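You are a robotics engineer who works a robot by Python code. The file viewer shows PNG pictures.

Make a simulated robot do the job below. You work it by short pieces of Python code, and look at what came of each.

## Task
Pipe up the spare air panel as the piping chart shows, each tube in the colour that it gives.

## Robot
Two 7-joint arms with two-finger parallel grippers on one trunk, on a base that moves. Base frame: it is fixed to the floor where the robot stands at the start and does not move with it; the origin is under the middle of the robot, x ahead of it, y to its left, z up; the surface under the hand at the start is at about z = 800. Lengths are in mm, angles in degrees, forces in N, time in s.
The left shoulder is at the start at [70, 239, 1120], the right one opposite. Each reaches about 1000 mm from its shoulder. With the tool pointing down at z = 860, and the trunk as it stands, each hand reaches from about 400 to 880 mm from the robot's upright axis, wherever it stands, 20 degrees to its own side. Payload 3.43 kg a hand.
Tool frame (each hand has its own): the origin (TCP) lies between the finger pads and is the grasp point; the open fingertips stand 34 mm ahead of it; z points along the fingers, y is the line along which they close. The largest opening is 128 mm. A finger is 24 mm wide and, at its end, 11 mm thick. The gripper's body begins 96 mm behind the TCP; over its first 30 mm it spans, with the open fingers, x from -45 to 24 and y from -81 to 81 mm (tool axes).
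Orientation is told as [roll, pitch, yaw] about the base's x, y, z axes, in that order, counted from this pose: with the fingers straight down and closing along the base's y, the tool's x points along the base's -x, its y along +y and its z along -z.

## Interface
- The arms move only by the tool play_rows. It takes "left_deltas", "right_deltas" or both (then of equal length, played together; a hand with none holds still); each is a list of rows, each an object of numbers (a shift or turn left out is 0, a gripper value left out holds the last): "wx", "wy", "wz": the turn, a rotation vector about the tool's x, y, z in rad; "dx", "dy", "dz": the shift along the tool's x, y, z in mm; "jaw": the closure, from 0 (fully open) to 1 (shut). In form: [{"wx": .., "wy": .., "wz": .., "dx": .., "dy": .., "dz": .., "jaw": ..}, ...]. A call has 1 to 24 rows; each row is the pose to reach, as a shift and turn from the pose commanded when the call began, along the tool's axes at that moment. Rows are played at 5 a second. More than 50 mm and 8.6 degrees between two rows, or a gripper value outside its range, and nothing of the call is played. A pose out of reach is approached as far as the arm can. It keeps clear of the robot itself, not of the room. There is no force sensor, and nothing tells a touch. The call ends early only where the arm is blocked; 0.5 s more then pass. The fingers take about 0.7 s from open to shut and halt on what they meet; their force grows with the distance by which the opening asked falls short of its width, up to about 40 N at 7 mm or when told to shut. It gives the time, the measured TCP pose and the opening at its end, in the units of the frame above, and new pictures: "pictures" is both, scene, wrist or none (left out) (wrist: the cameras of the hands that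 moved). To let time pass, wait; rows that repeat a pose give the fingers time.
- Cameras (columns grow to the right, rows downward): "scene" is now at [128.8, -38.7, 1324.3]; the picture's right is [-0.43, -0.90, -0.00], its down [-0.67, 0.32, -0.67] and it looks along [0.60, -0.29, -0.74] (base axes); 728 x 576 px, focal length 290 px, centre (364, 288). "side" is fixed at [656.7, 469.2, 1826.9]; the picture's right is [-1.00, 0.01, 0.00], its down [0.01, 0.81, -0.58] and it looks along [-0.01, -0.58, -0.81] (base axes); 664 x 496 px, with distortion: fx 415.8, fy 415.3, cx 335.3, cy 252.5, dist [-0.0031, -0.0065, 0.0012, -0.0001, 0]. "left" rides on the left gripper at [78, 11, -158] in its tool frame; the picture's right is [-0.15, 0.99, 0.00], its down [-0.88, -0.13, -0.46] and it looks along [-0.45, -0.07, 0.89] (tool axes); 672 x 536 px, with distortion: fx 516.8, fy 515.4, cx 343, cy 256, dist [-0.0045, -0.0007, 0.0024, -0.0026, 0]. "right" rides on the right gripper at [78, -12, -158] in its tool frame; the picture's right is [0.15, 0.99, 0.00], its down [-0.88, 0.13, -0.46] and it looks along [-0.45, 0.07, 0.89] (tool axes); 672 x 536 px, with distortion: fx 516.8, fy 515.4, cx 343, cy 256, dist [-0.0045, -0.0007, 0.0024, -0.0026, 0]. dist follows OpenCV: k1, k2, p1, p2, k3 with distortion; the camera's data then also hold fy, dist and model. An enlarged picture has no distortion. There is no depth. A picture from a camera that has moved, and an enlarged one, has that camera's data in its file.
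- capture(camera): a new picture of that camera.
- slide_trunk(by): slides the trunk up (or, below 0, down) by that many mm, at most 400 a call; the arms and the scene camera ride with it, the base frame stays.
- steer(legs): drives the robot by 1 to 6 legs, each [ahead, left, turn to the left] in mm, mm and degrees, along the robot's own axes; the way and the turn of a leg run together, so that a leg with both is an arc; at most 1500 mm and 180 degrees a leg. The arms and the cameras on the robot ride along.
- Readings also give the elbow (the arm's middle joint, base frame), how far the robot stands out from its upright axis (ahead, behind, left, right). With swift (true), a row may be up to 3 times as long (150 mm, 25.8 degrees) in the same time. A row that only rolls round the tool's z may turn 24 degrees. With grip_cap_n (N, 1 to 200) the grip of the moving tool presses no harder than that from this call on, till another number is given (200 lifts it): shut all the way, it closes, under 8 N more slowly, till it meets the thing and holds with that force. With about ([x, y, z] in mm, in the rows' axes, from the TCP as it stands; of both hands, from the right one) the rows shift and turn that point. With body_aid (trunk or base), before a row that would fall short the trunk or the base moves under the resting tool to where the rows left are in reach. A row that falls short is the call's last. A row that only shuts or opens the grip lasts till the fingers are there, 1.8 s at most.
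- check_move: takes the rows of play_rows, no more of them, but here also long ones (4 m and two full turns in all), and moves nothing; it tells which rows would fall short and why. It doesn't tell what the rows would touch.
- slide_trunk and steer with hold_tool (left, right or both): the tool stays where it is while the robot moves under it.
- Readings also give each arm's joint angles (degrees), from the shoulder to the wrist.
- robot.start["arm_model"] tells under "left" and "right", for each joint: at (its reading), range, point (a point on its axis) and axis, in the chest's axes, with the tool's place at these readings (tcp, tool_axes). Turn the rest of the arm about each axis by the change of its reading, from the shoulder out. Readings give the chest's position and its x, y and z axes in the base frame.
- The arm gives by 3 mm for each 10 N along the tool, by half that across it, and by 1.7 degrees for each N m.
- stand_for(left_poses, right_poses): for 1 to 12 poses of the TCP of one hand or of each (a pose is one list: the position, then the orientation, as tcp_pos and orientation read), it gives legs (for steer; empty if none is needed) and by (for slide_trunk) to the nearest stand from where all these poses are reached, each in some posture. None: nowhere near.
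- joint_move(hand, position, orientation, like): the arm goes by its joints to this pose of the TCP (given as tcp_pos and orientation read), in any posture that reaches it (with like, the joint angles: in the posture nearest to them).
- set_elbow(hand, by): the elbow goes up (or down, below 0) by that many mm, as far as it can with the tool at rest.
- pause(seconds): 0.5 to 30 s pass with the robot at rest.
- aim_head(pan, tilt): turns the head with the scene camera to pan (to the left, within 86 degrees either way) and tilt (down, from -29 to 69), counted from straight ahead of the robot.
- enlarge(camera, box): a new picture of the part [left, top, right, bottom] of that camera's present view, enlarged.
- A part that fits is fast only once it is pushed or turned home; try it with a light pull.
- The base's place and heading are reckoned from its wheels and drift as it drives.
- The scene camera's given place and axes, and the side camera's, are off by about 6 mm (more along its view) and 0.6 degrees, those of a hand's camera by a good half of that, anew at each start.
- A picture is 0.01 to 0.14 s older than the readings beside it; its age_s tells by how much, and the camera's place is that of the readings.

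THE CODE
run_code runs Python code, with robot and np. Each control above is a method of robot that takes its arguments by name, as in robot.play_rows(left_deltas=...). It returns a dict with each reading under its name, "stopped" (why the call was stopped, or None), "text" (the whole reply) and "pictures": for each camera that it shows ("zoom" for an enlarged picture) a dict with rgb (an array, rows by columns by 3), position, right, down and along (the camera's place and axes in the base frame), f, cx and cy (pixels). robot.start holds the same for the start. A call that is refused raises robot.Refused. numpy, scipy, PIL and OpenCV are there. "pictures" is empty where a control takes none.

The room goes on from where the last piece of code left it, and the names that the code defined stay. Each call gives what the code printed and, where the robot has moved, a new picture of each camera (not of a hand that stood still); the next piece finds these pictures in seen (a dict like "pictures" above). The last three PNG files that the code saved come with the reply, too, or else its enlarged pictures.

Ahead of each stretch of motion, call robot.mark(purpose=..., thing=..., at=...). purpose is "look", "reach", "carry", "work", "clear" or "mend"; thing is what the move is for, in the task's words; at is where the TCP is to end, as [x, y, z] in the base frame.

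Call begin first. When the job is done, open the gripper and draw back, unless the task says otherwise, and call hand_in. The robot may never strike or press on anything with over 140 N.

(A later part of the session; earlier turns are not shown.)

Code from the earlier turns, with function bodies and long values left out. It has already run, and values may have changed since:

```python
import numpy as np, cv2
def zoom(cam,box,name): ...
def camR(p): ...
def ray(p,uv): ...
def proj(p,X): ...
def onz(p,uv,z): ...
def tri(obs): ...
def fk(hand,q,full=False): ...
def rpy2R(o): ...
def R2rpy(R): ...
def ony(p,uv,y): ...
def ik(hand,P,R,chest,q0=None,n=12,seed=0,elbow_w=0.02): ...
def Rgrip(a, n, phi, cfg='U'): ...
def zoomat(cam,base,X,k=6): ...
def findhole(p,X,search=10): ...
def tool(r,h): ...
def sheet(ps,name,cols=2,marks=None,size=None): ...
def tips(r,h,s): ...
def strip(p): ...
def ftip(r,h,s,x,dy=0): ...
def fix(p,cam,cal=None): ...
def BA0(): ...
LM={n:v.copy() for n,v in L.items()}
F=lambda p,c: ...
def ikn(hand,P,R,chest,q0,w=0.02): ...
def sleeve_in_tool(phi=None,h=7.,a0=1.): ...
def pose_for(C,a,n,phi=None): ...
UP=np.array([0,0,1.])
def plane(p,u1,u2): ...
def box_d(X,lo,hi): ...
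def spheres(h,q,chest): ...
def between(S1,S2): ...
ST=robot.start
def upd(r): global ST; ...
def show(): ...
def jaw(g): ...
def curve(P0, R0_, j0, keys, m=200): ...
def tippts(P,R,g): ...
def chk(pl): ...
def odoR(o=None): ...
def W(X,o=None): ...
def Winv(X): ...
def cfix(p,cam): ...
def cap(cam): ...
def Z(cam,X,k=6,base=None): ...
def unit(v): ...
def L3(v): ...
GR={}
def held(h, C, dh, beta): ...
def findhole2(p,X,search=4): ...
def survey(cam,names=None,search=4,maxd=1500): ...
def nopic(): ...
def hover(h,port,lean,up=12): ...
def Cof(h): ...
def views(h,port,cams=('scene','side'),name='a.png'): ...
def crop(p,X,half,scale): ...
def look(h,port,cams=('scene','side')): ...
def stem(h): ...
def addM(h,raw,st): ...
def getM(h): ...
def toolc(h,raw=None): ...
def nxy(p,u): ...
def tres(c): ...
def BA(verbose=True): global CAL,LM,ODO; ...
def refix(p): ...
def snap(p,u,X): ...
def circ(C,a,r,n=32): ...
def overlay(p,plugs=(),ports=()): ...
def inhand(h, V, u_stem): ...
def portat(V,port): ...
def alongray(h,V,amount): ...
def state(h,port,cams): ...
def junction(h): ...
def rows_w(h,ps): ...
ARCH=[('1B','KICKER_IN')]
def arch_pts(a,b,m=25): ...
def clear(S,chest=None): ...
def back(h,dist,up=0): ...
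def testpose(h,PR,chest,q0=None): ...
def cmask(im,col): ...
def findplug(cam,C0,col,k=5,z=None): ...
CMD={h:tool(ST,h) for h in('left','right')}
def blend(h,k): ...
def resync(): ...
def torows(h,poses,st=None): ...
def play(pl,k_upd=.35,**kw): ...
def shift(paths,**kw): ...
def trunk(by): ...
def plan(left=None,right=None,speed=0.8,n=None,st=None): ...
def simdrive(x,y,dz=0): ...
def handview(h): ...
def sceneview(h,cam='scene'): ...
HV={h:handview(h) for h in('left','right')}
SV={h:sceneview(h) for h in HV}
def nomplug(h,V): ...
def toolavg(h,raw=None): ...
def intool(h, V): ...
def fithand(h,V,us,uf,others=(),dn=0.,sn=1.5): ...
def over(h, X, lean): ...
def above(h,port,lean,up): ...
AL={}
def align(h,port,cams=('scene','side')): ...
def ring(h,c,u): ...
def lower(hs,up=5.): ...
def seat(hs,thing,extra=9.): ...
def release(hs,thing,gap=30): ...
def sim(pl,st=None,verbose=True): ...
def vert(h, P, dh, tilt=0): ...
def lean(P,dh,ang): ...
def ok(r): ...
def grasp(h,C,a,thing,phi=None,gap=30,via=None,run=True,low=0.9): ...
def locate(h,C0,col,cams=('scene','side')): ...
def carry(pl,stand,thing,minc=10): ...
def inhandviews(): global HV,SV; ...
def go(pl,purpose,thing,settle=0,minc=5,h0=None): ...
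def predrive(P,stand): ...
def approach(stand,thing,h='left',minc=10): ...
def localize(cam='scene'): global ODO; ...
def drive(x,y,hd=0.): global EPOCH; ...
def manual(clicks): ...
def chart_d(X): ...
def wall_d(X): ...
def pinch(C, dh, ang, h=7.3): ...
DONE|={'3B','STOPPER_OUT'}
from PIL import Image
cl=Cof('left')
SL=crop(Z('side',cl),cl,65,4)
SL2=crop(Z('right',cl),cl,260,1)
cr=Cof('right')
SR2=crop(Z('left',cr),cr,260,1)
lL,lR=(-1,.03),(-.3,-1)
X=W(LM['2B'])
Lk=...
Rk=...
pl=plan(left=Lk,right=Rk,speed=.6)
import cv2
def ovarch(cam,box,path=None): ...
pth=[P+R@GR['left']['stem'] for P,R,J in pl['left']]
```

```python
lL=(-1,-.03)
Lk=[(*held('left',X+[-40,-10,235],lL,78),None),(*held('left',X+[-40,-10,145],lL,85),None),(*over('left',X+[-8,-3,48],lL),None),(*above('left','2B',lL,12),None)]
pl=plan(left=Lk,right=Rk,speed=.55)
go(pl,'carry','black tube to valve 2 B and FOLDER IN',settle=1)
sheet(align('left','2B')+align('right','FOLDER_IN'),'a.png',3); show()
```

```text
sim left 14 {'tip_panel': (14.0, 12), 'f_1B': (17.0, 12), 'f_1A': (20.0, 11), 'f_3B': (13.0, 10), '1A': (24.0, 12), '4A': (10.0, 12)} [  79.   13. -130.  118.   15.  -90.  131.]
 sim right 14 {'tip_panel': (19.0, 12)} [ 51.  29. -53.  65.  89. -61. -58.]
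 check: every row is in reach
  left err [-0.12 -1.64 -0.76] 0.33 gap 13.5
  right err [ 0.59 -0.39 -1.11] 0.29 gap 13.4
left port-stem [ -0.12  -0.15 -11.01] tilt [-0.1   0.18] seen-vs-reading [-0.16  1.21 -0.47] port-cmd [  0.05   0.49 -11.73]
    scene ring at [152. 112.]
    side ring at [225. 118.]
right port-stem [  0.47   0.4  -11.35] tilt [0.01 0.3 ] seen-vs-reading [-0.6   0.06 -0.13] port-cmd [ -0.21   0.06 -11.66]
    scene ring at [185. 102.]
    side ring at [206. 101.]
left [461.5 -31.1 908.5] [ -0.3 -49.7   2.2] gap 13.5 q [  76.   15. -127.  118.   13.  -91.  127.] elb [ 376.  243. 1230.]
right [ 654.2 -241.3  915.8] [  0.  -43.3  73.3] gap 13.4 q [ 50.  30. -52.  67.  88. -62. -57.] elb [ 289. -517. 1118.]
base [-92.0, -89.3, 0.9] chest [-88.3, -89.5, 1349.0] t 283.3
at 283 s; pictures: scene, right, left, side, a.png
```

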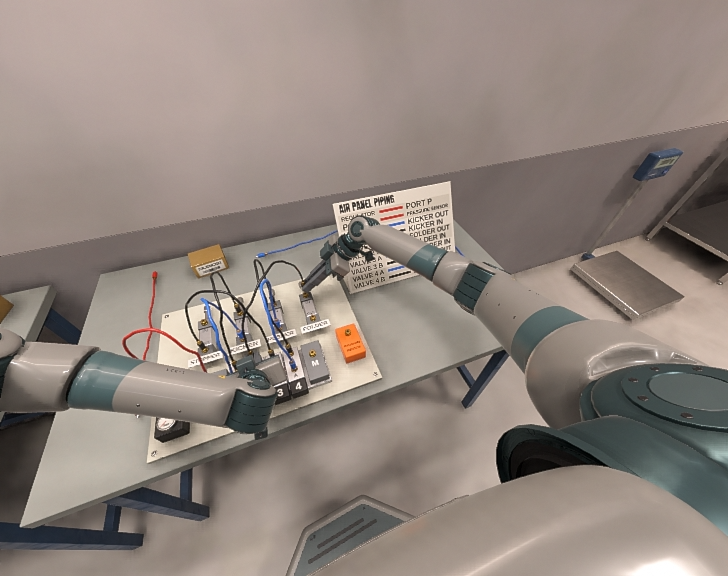

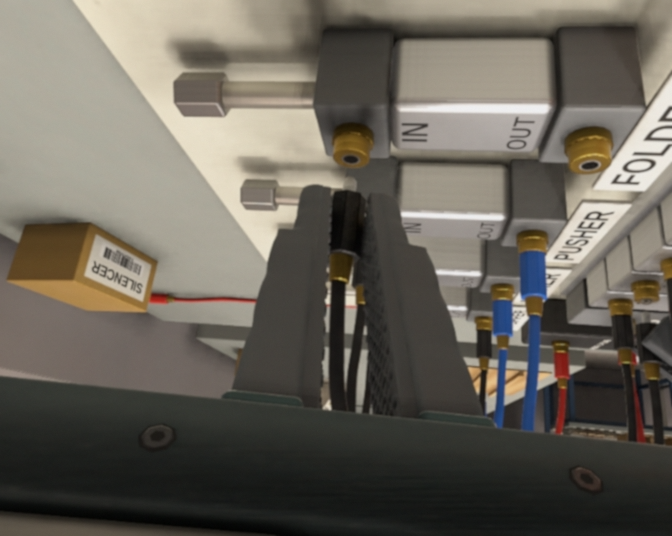

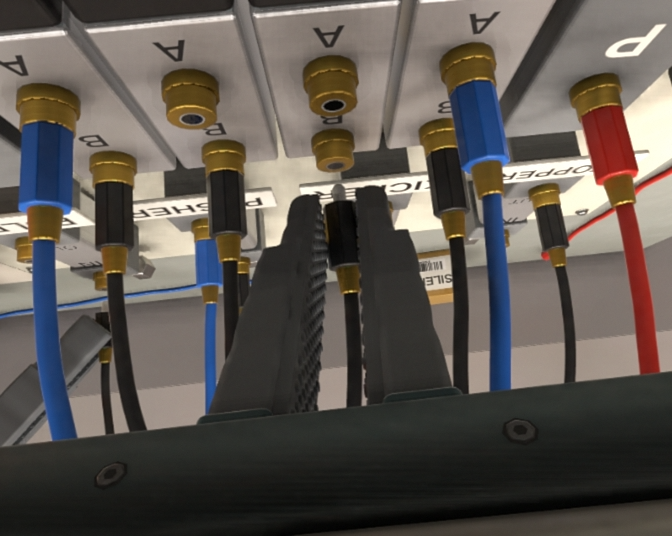

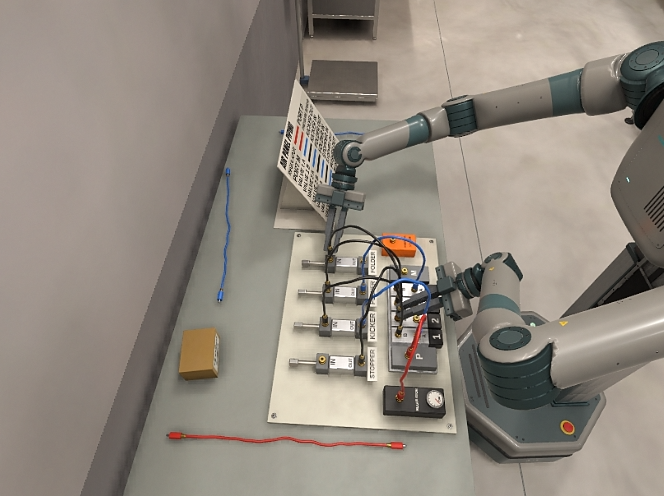

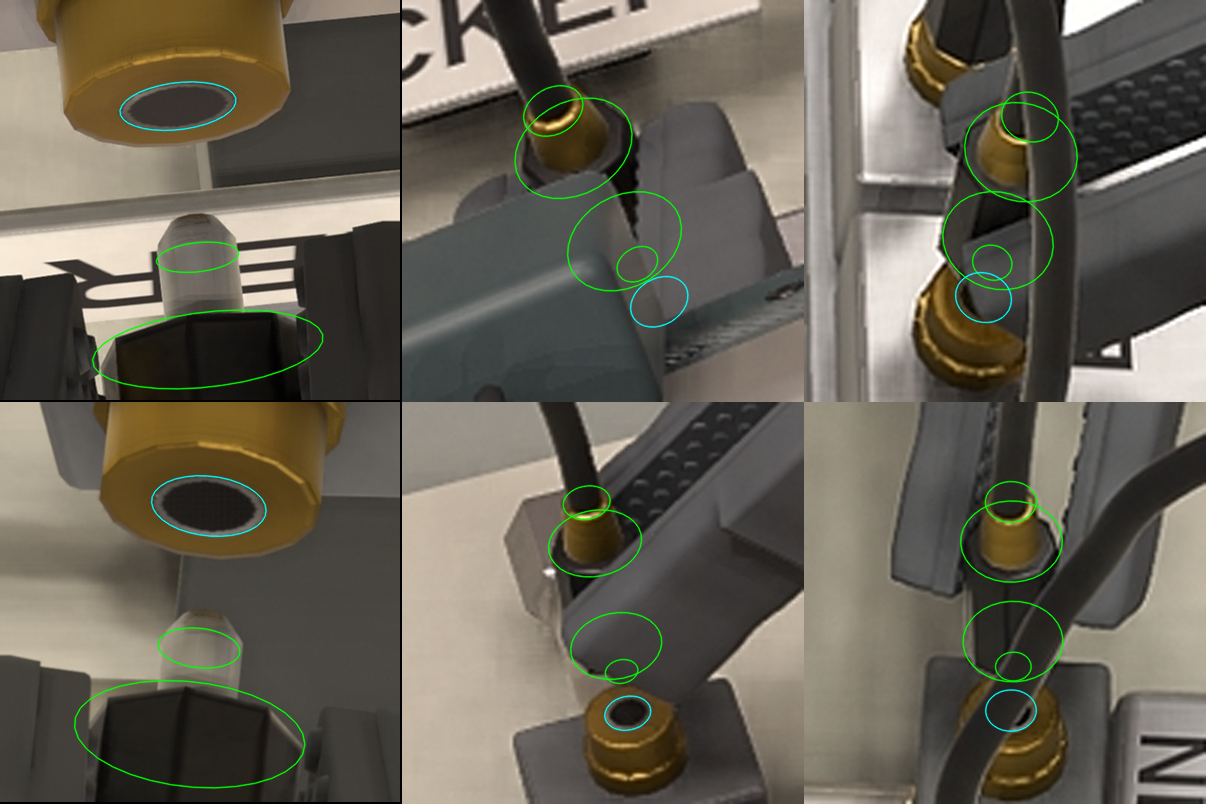

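```python
ring('left','scene',(151,110)); ring('right','scene',(184,101))
def seat(hs,thing,extra=9.):
    ps={}
    for h in hs:
        A=AL[h]; cm=CMD[h][0]+CMD[h][1]@GR[h]['stem']; d_=A['X']-(0.6*A['S']+0.4*cm); l=d_*[1,1,0]; z=d_[2]-6.7
        pre=[l+UP*(d_[2]+8),l+UP*(d_[2]+5)] if min(abs((AL[k]['X']-AL[k]['S'])[2]) for k in hs)>8.5 else []
        ps[h]=pre+[l+UP*(z+9.3),l+UP*(z+5.8),l+UP*(z+1.8),l+UP*(z-extra*.4),l+UP*(z-extra),l+UP*(z-extra),l+UP*(z-extra),l+UP*(z-3),l+UP*(z-1)]; print(' seat',h,l,round(z,1))
    robot.mark(purpose='work',thing=thing,at=L3(CMD[hs[0]][0]+ps[hs[0]][-1])); shift(ps)
    for h in hs: print(h,'measured-cmd',tool(ST,h)[0]-CMD[h][0],ST[h+'_finger_gap'])
    return [junction(h) for h in hs]
sheet(seat(['left','right'],'black tube into valve 2 B and FOLDER IN'),'a.png',2)
```

```text
left along ray 0.4 res [0.08 0.02] port-stem [ -0.5   -0.13 -10.87]
right along ray 0.02 res [0.08 0.14] port-stem [  0.47   0.39 -11.34]
 seat left [-0.38  0.12 -0.  ] -17.9
 seat right [ 0.2   0.25 -0.  ] -18.2
left measured-cmd [-1.   -1.59  0.78] 13.5
right measured-cmd [-0.21 -0.61  0.64] 13.4
at 286 s; pictures: scene, right, left, side, a.png
```

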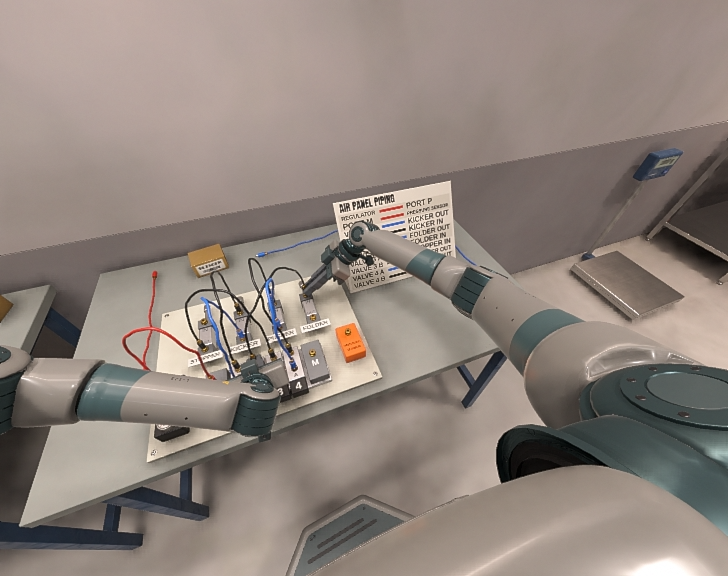

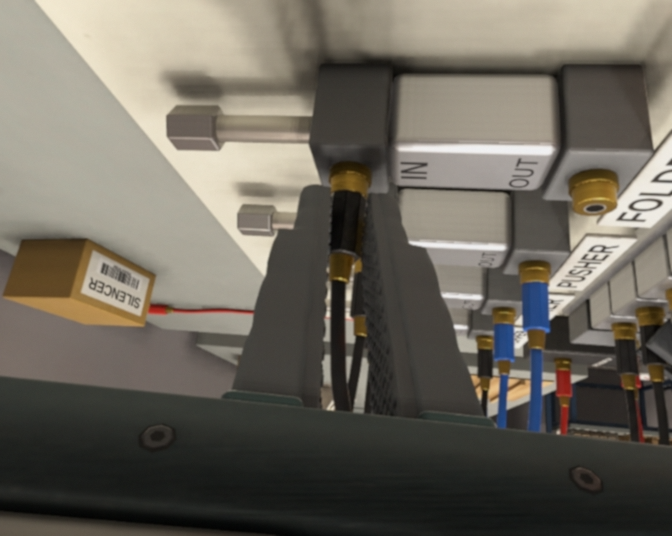

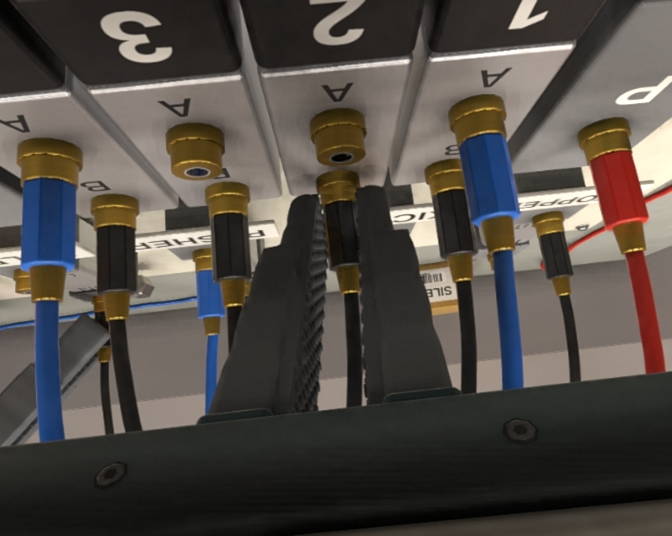

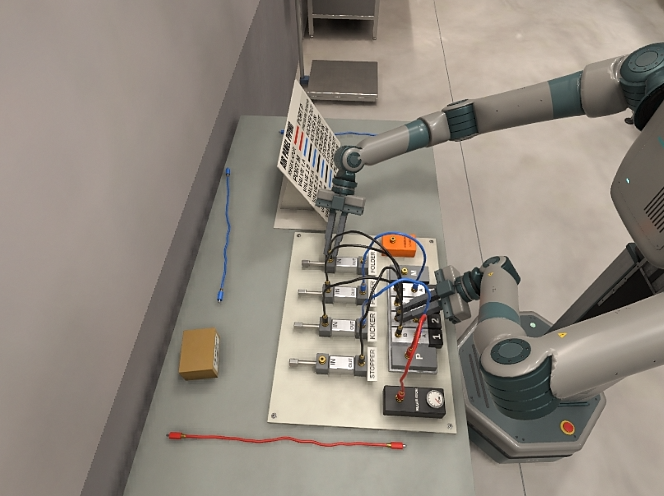

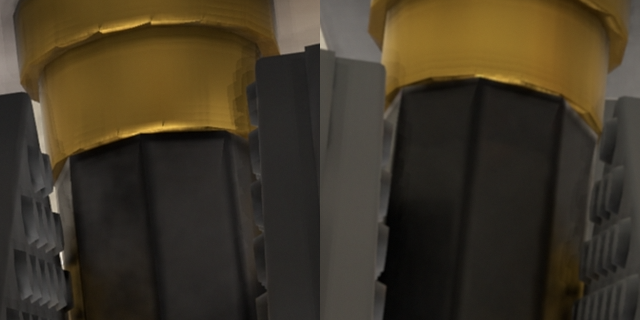

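```python
sheet(release(['left','right'],'black tube',gap=27),'a.png',2)
DONE|={'2B','FOLDER_IN'}; ARCH.append(('2B','FOLDER_IN'))
C,a,o=findplug('scene',W([974,-112,808.3]),'blue',25); print(C,a,Winv(C[None]))
C_,a_,o_=findplug('side',C,'blue',10); print(C_,a_)
Ct,at,ot=findplug('side',W([985,-610,808.3]),'blue',25); print(Ct,at,Winv(Ct[None]))
B1=(Winv(C[None])[0],a,Winv(Ct[None])[0],at)
for bx,by in[(280,-400),(280,-340),(280,-280),(260,-340),(240,-400)]:
    for cz in(1345,1400):
        testpose('left',pose_for(C,a,UP,45),[bx+3,by,cz],[80,8,-110,50,70,-90,-40])
```

```text
  scene plug [ 969.55 -129.4   808.3 ] a [0.02 1.   0.  ] d 18.1 area 450 off [ -3.05 -11.36   0.  ]
[ 969.55 -129.4   808.3 ] [0.02 1.   0.  ] [[ 970.93 -123.36  808.3 ]]
  side plug [ 971.13 -130.36  808.3 ] a [-0.01  1.    0.  ] d 18.7 area 377 off [ 1.57 -0.96  0.  ]
[ 971.13 -130.36  808.3 ] [-0.01  1.    0.  ]
  side plug [1020.06 -638.28  808.3 ] a [ 0.11 -0.99 -0.  ] d 20.8 area 282 off [ 35.57 -22.27  -0.  ]
[1020.06 -638.28  808.3 ] [ 0.11 -0.99 -0.  ] [[1020.53 -632.33  808.3 ]]
left [ 283. -400. 1345.] err 0.0 [  66.    9. -104.   49.   52.  -96.  -39.] elb [ 738. -125. 1164.] {'wall': 27, 'table': 66}
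left [ 283. -400. 1400.] err 0.0 [ 57.   3. -92.  34.  38. -91. -46.] elb [ 712. -168. 1169.] {'wall': 27, 'table': 66, '4B': 69}
left [ 283. -340. 1345.] err 0.0 [  65.    1. -102.   42.   51.  -97.  -40.] elb [ 735. -122. 1156.] {'wall': 27, 'table': 66, '4B': 64}
left [ 283. -340. 1400.] err 0.0 [ 56.  -8. -86.  18.  32. -88. -50.] elb [ 700. -191. 1170.] {'wall': 27, 'table': 66}
left [ 283. -280. 1345.] err 0.0 [ 62.  -9. -94.  28.  42. -97. -45.] elb [ 717. -136. 1145.] {'wall': 27, 'table': 66, '4B': 47}
left [ 283. -280. 1400.] err 13.3 [ 57. -16. -96.  10.  42. -85. -49.] elb [ 687. -188. 1181.] {'wall': 39}
left [ 263. -340. 1345.] err 0.0 [ 63.  -3. -96.  31.  45. -95. -47.] elb [ 708. -153. 1149.] {'wall': 27, 'table': 66, '4B': 47, '2B': 66}
left [ 263. -340. 1400.] err 11.1 [  59.  -12. -102.   10.   48.  -82.  -52.] elb [ 680. -216. 1180.] {'chart': 64, 'wall': 37}
left [ 243. -400. 1345.] err 0.0 [ 62.   1. -91.  29.  39. -92. -52.] elb [ 690. -185. 1146.] {'wall': 27, 'table': 66, '4B': 48, '2B': 52}
left [ 243. -400. 1400.] err 13.1 [  60.   -7. -108.   10.   55.  -78.  -55.] elb [ 669. -242. 1181.] {'chart': 52, 'wall': 39}
at 287 s; pictures: scene, right, left, side, a.png
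```

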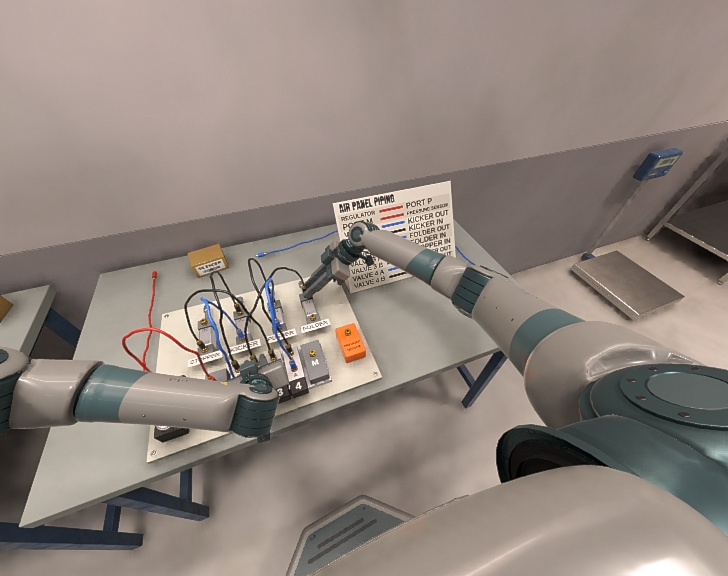

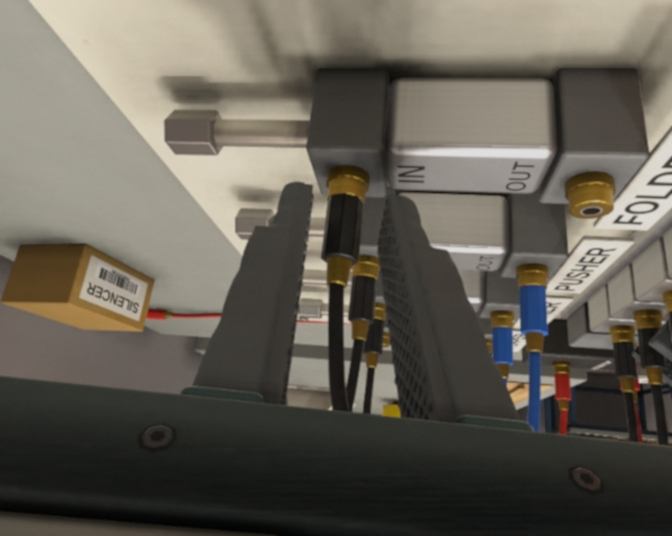

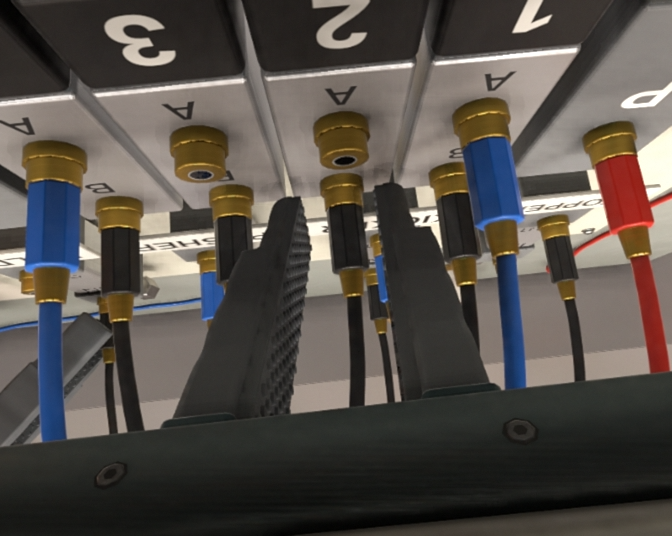

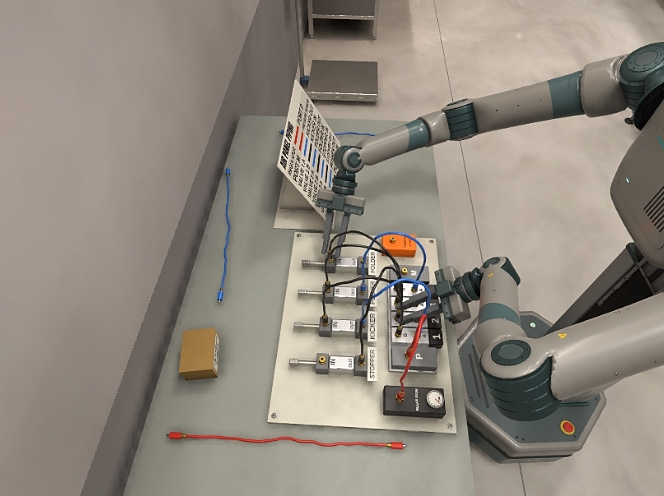

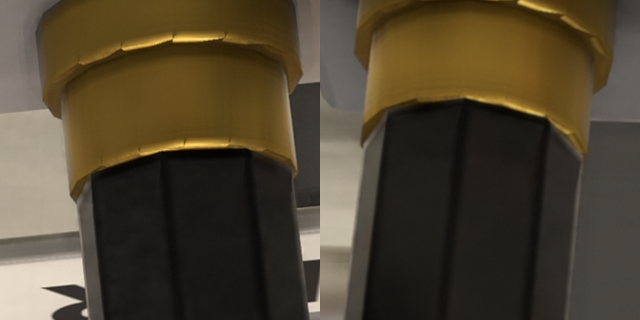

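```python
J=jaw(30)
Lk=[(*back('left',38),None),(*lean([400,-32,955],(-1,0),34),None),(*lean([375,-15,1060],(-1,.2),12),J),(*lean([410,80,1185],(-1,1),0),J),(*lean([545,190,1185],(0,1),-5),J)]
Rk=[(*back('right',38),None),(*lean([630,-290,985],(-.3,-1),38),None),(*lean([590,-305,1075],(-.2,-1),24),J),(*lean([550,-295,1150],(-.1,-1),10),J),(*lean([520,-280,1180],(0,-1),0),J)]
pl=plan(left=Lk,right=Rk); w=sim(pl); r=chk(pl)
```

```text
sim left 22 {'tip_panel': (4.0, 0), 'f_1B': (20.0, 0), 'f_1A': (16.0, 0), 'f_3B': (11.0, 0), 'f_2B': (13.0, 0), '4A': (21.0, 0)} [102.  42. -97.  94.  96. -94. -38.]
 sim right 22 {'tip_panel': (10.0, 0), 'f_2B': (16.0, 0), 'chart': (33.0, 0)} [  89.   37.  -78.  100.   91. -102.  -27.]
 check: every row is in reach
at 287 s; pictures: scene, side
```

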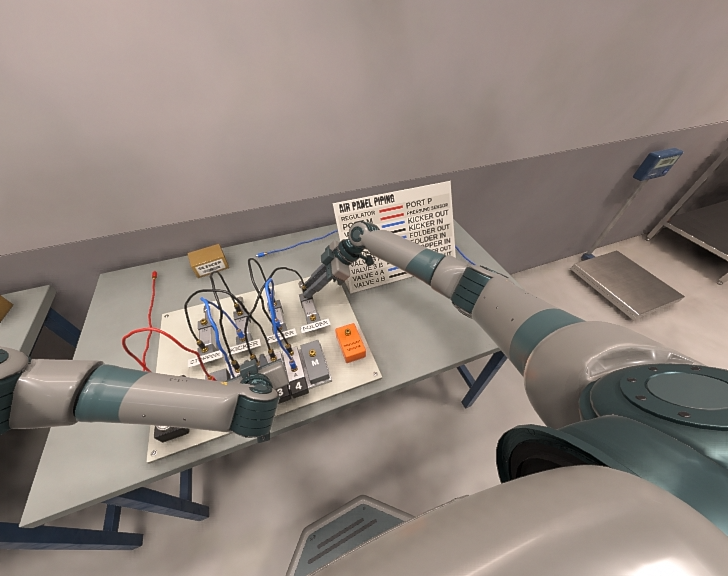

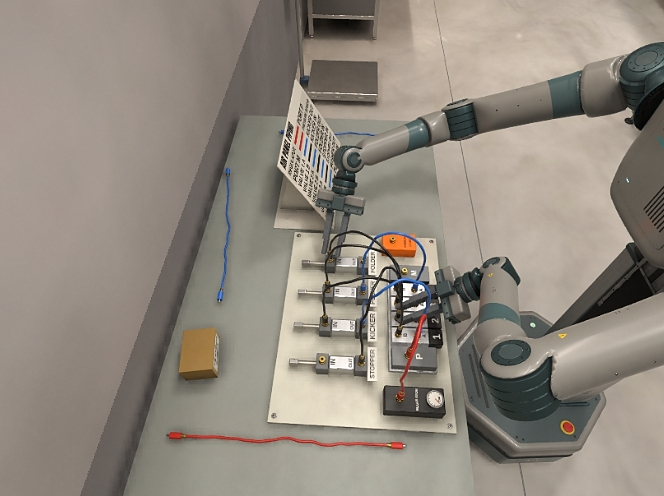

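```python
go(pl,'clear','black tube')
approach((275,-400),'blue tube'); show()
C,a,os_=locate('left',W(B1[0]),'blue'); sheet(os_,'a.png',3); print(C,a)
```

```text
sim left 22 {'tip_panel': (4.0, 0), 'f_1B': (20.0, 0), 'f_1A': (16.0, 0), 'f_3B': (11.0, 0), 'f_2B': (13.0, 0), '4A': (21.0, 0)} [102.  42. -97.  94.  96. -94. -38.]
 sim right 22 {'tip_panel': (10.0, 0), 'f_2B': (16.0, 0), 'chart': (33.0, 0)} [  89.   37.  -78.  100.   91. -102.  -27.]
 check: every row is in reach
  left err [0.3 0.5 4.3] 0.28 gap 29.5
  right err [ 0.6 -0.9  1.5] 0.1 gap 29.3
 drive {}
 base [284.5, -408.0, 0.3]
 odo [  7.04 -12.64  -0.06] n 3 res max 0.06
left [ 926.2 -134.1 1189.1] [  0.2   5.2 -90.4] gap 29.5 q [103.  41. -99.  95.  96. -93. -38.] elb [ 688.   94. 1428.]
right [ 896.3 -605.2 1180.5] [ 0.2  0.  89.6] gap 29.3 q [  89.   38.  -78.  101.   92. -101.  -26.] elb [ 713. -887. 1354.]
base [284.5, -408.0, 0.3] chest [291.1, -406.8, 1353.4] t 296.4
  left plug [ 980.26 -137.84  808.3 ] a [-0.  1.  0.] d 18.2 area 417 off [ 2.37 -1.41 -0.  ]
   scene no min() iterable argument is empty
  side plug [ 979.59 -137.3   808.3 ] a [-0.  1.  0.] d 18.9 area 382 off [-0.67  0.53  0.  ]
[ 979.93 -137.57  808.3 ] [-0.  1.  0.]
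at 296 s; pictures: scene, right, left, side, a.png
```

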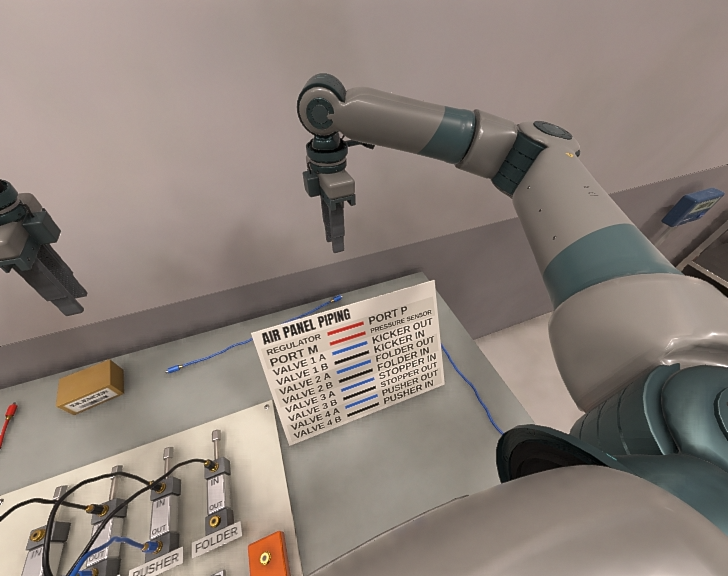

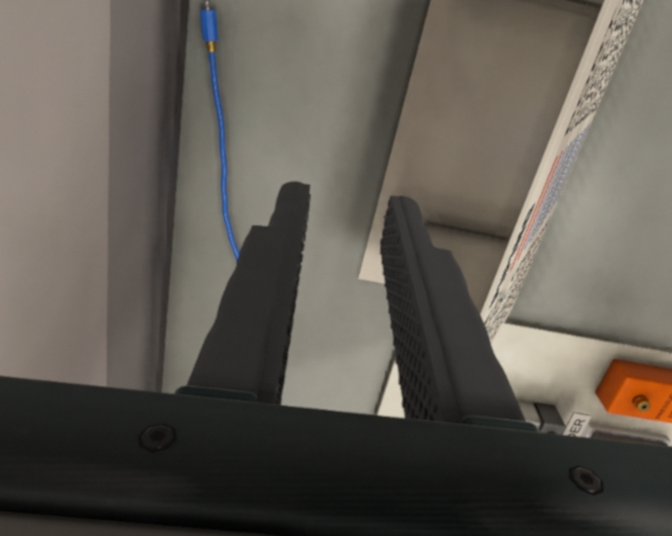

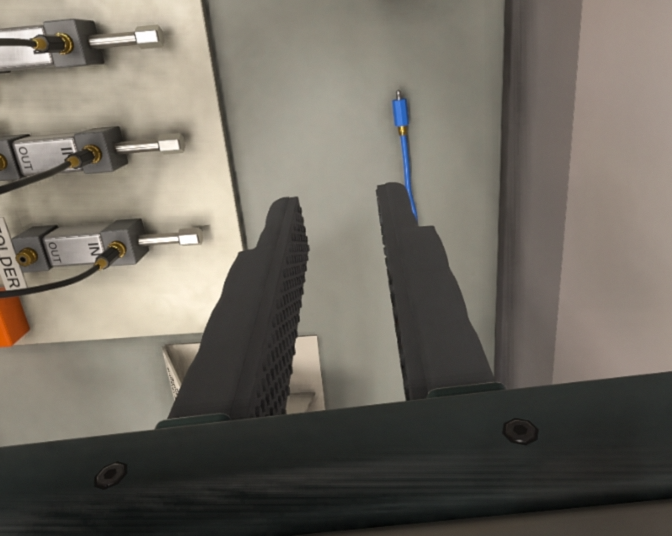

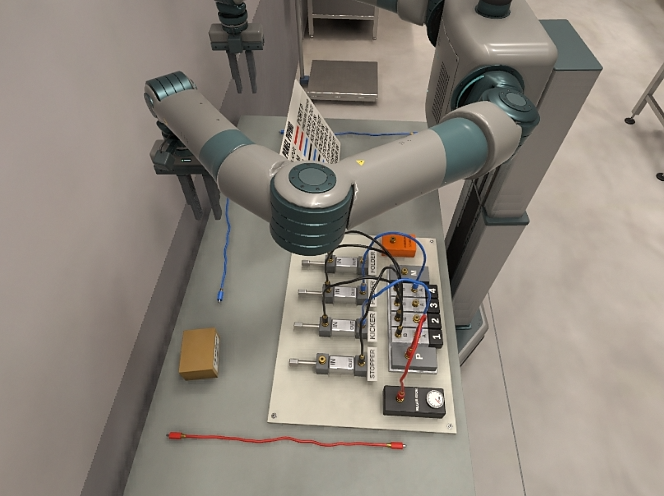

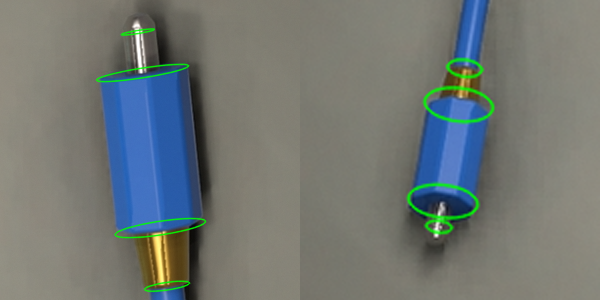

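```python
via=[(*pose_for(C+UP*170+[-8,0,0],a,UP,64),jaw(30)),(*pose_for(C+UP*65,a,UP,48),jaw(30))]
w=grasp('left',C,a,'blue tube',phi=42,via=via,run=False)
print({k:v for k,v in w.items() if v[0]<70})
```

```text
sim left 15 {'tipz': (800.4, 13), 'wall': (21.0, 11)} [  69.    3. -120.   41.   65.  -90.  -37.]
 check: every row is in reach
{('left', 'ikerr'): (0, 0), ('left', 'lim'): (22, 0), ('left', 'wall'): (21, 11), ('left', 'table'): (59, 13)}
at 296 s; pictures: scene, side
```

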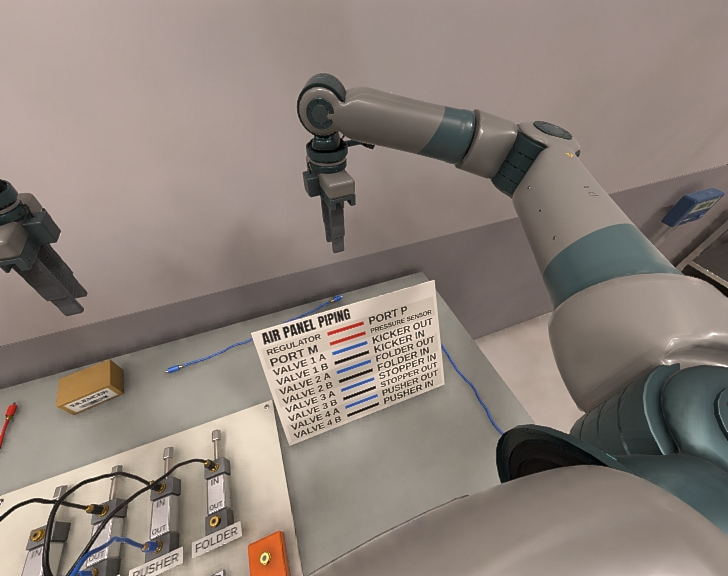

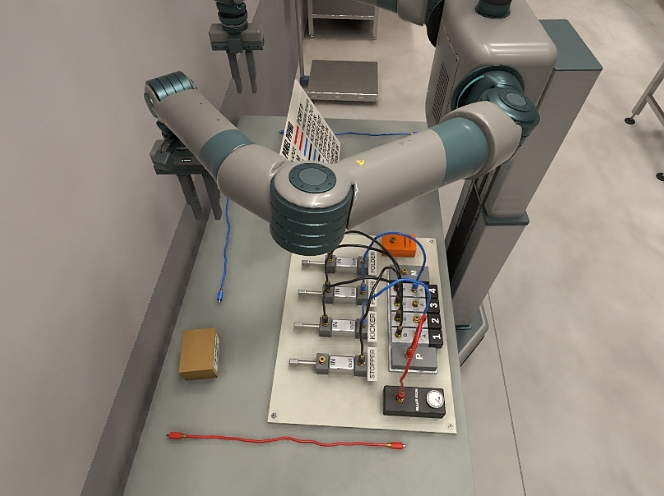

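```python
grasp('left',C,a,'blue tube',phi=42,via=via); CL,aL=C,a
show()
pl=plan(left=[(*held('left',C+[-8,2,26],a,14),None),(*held('left',C+[-70,25,85],(-.1,1),42),None)]); go(pl,'carry','blue tube'); show()
print(simdrive(215,-60))
```

```text
sim left 15 {'tipz': (800.4, 13), 'wall': (21.0, 11)} [  69.    3. -120.   41.   65.  -90.  -37.]
 check: every row is in reach
  left err [-0.35 -1.19  0.23] 0.13 gap 29.5
  gap 12.9
  in tool: along 1.61 normal -0.16 side 0.02
left [ 979.9 -157.4  832.9] [  0.   48.1 -90. ] gap 12.9 q [  71.    3. -123.   44.   68.  -90.  -36.] elb [ 751. -172. 1193.]
right [ 897.5 -607.2 1180.9] [ 0.2 -0.1 89.6] gap 29.3 q [  89.   38.  -78.  101.   92. -101.  -26.] elb [ 712. -884. 1352.]
base [284.4, -407.9, 0.3] chest [291.7, -409.1, 1349.7] t 300.2
 sim left 8 {'tipz': (805.5, 0), 'wall': (22.0, 0)} [  79.   42. -103.   91.   78.  -75.  -31.]
 check: every row is in reach
  left err [ 0.16 -0.07  0.56] 0.23 gap 12.9
left [ 909.8 -109.7  924.4] [  0.    5.9 -84.5] gap 12.9 q [  82.   41. -108.   91.   79.  -72.  -31.] elb [ 691.   93. 1295.]
right [ 897.4 -606.  1179.9] [ 0.2  0.  89.6] gap 29.3 q [  89.   38.  -78.  101.   91. -101.  -26.] elb [ 713. -887. 1353.]
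base [284.4, -408.0, 0.3] chest [290.8, -406.4, 1353.9] t 302.4
 drive {('left', 'box'): 43, ('left', 'panel'): 59}
43
at 302 s; pictures: scene, left, side
```

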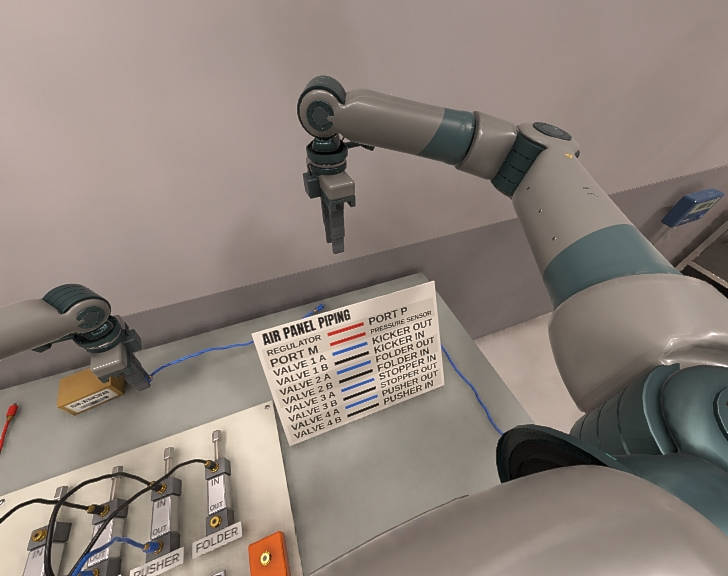

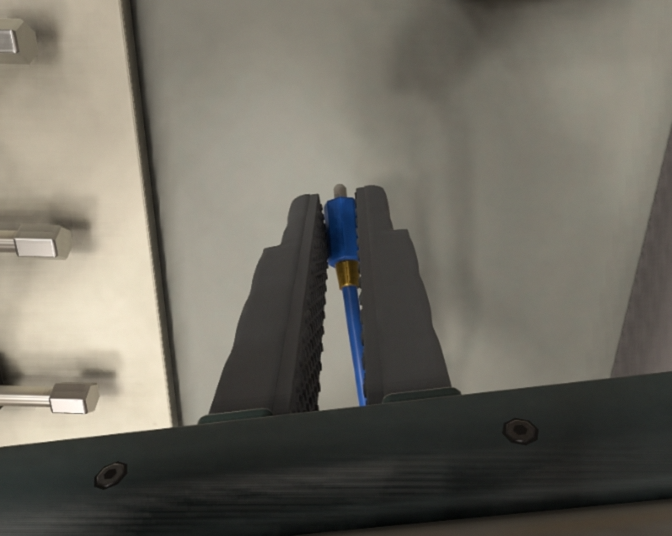

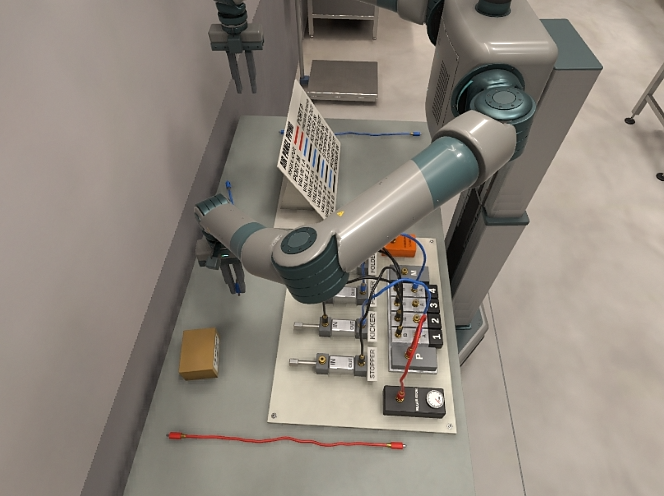

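```python
Ct,at,ot=findplug('side',W([1012,-595,808.3]),'blue',8); print(Ct,at)
cl=Cof('left'); L=np.linalg.norm((cl-Ct)[:2]); b=np.array(ST['robot x, y, heading'][:2])
for st in[(215,-60),(225,-60),(225,-100),(225,-140),(200,-100)]:
    T=Ct[:2].copy()
    for t in np.linspace(0,1,60):
        H=cl[:2]+t*(np.array(st)-b); T=H+(T-H)/np.linalg.norm(T-H)*L
    aa=(T-H)/L; print(st,T,aa)
    testpose('right',pose_for(np.r_[T,808.3],np.r_[aa,0],UP,48),[st[0]+5,st[1],1348],[70,10,-110,50,70,-90,-40])
```

```text
side plug [1017.87 -579.22  808.3 ] a [ 0.27 -0.96  0.  ] d 20.5 area 307 off [-0.61 28.9  -0.  ]
[1017.87 -579.22  808.3 ] [ 0.27 -0.96  0.  ]
(215, -60) [ 941.12 -232.86] [ 0.21 -0.98]
right [ 220.  -60. 1348.] err 0.0 [ 63.  -1. -94.  40.  40. -92. -51.] elb [ 665. -257. 1150.] {'2B': 65}
(225, -60) [ 944.38 -234.25] [ 0.2  -0.98]
right [ 230.  -60. 1348.] err 0.0 [ 63.  -0. -96.  42.  42. -93. -49.] elb [ 677. -264. 1153.] {}
(225, -100) [ 950.3  -273.03] [ 0.21 -0.98]
right [ 230. -100. 1348.] err 0.0 [ 63.  -1. -95.  40.  41. -92. -50.] elb [ 676. -298. 1151.] {}
(225, -140) [ 956.66 -311.63] [ 0.22 -0.98]
right [ 230. -140. 1348.] err 0.0 [ 62.  -2. -93.  38.  39. -91. -53.] elb [ 674. -331. 1149.] {'wall': 65}
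(200, -100) [ 942.59 -269.02] [ 0.24 -0.97]
right [ 205. -100. 1348.] err 0.0 [ 61.  -4. -90.  33.  35. -90. -56.] elb [ 646. -277. 1147.] {'2B': 62}
at 302 s; pictures: 1304_zoom.png
```

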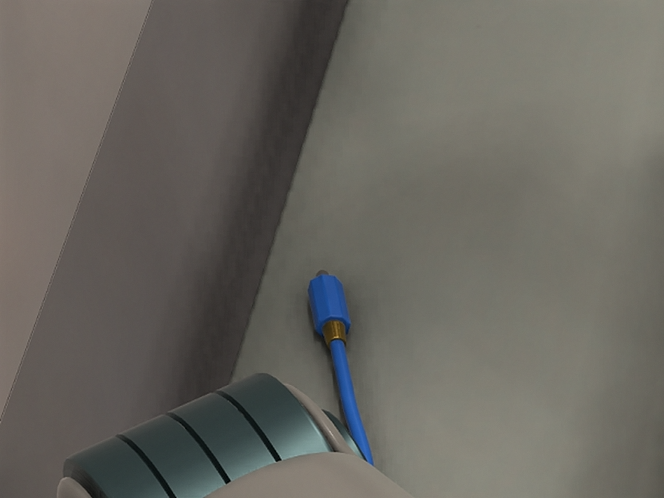

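```python
st=(220,-90); assert simdrive(*st)>20
robot.mark(purpose='carry',thing='blue tube',at=L3(CMD['left'][0]+[st[0]-b[0],st[1]-b[1],0])); drive(*st); localize(); show()
C,a,os_=locate('scene',np.array([947,-262,808.3]),'blue',('right','side')); sheet(os_,'a.png',3); print(C,a)
```

```text
drive {('left', 'box'): 44}
 base [215.3, -76.9, 0.6]
 odo [ 4.65 -4.28  0.  ] n 6 res max 0.18
left [837.1 228.8 924.5] [  0.    6.  -83.9] gap 12.9 q [  82.   41. -108.   91.   79.  -72.  -31.] elb [ 618.  425. 1294.]
right [ 829.9 -268.9 1180.2] [ 0.2  0.  90.1] gap 29.3 q [  89.   38.  -78.  101.   91. -101.  -26.] elb [ 649. -554. 1356.]
base [215.3, -76.9, 0.6] chest [222.5, -75.8, 1353.7] t 305.0
  scene plug [ 928.11 -242.32  808.3 ] a [ 0.24 -0.97 -0.  ] d 18.9 area 381 off [-18.89  19.68   0.  ]
  right plug [ 928.21 -242.4   808.3 ] a [ 0.22 -0.98  0.  ] d 18.2 area 438 off [ 0.1  -0.08  0.  ]
  side plug [ 928.99 -243.86  808.3 ] a [ 0.22 -0.98  0.  ] d 19.6 area 330 off [ 0.88 -1.54  0.  ]
[ 928.44 -242.86  808.3 ] [ 0.23 -0.97 -0.  ]
at 305 s; pictures: scene, right, left, side, a.png
```

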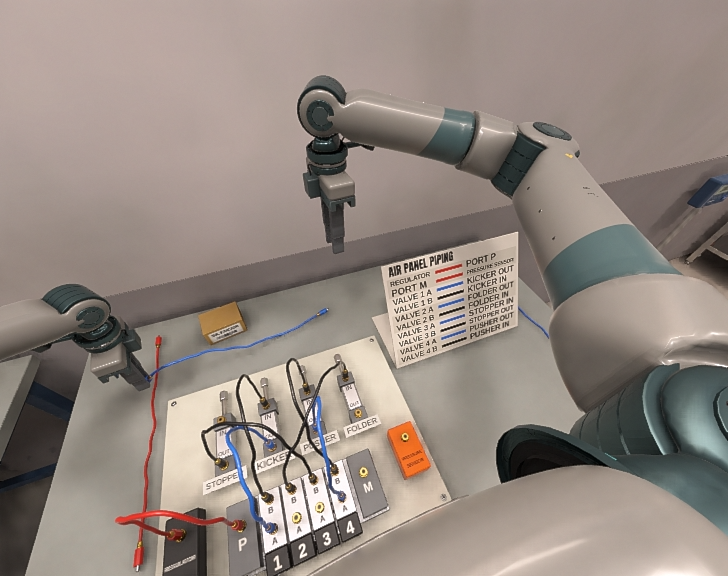

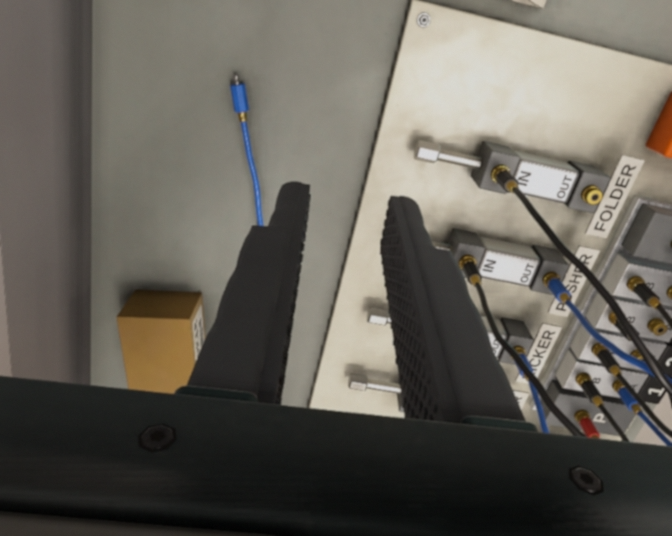

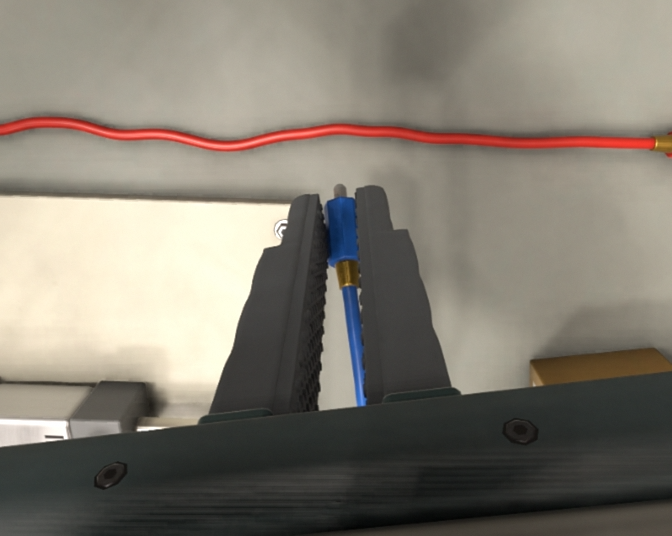

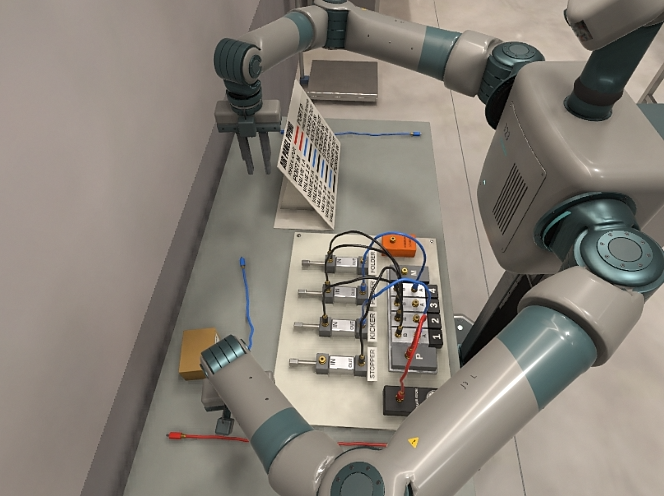

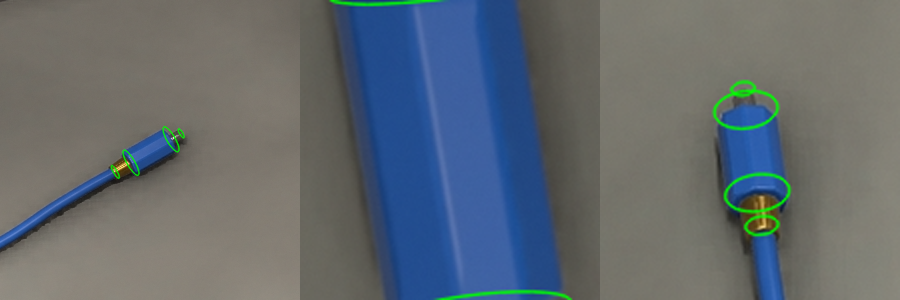

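```python
via=[(*pose_for(C+UP*170+[-12,0,0],a,UP,68),jaw(30)),(*pose_for(C+UP*65,a,UP,52),jaw(30))]
w=grasp('right',C,a,'blue tube',phi=48,via=via,run=False)
print({k:v for k,v in w.items() if v[0]<70})
if min(v[0] for k,v in w.items() if k[1] not in('ikerr','tipz'))>15:
    grasp('right',C,a,'blue tube',phi=48,via=via); CR,aR=C,a; show()
```

```text
sim right 15 {'tipz': (800.4, 13)} [  68.   -1. -112.   46.   56.  -88.  -43.]
 check: every row is in reach
{('right', 'ikerr'): (0, 0), ('right', 'lim'): (15, 0), ('right', 'panel'): (63, 13)}
at 305 s; pictures: scene, side
```

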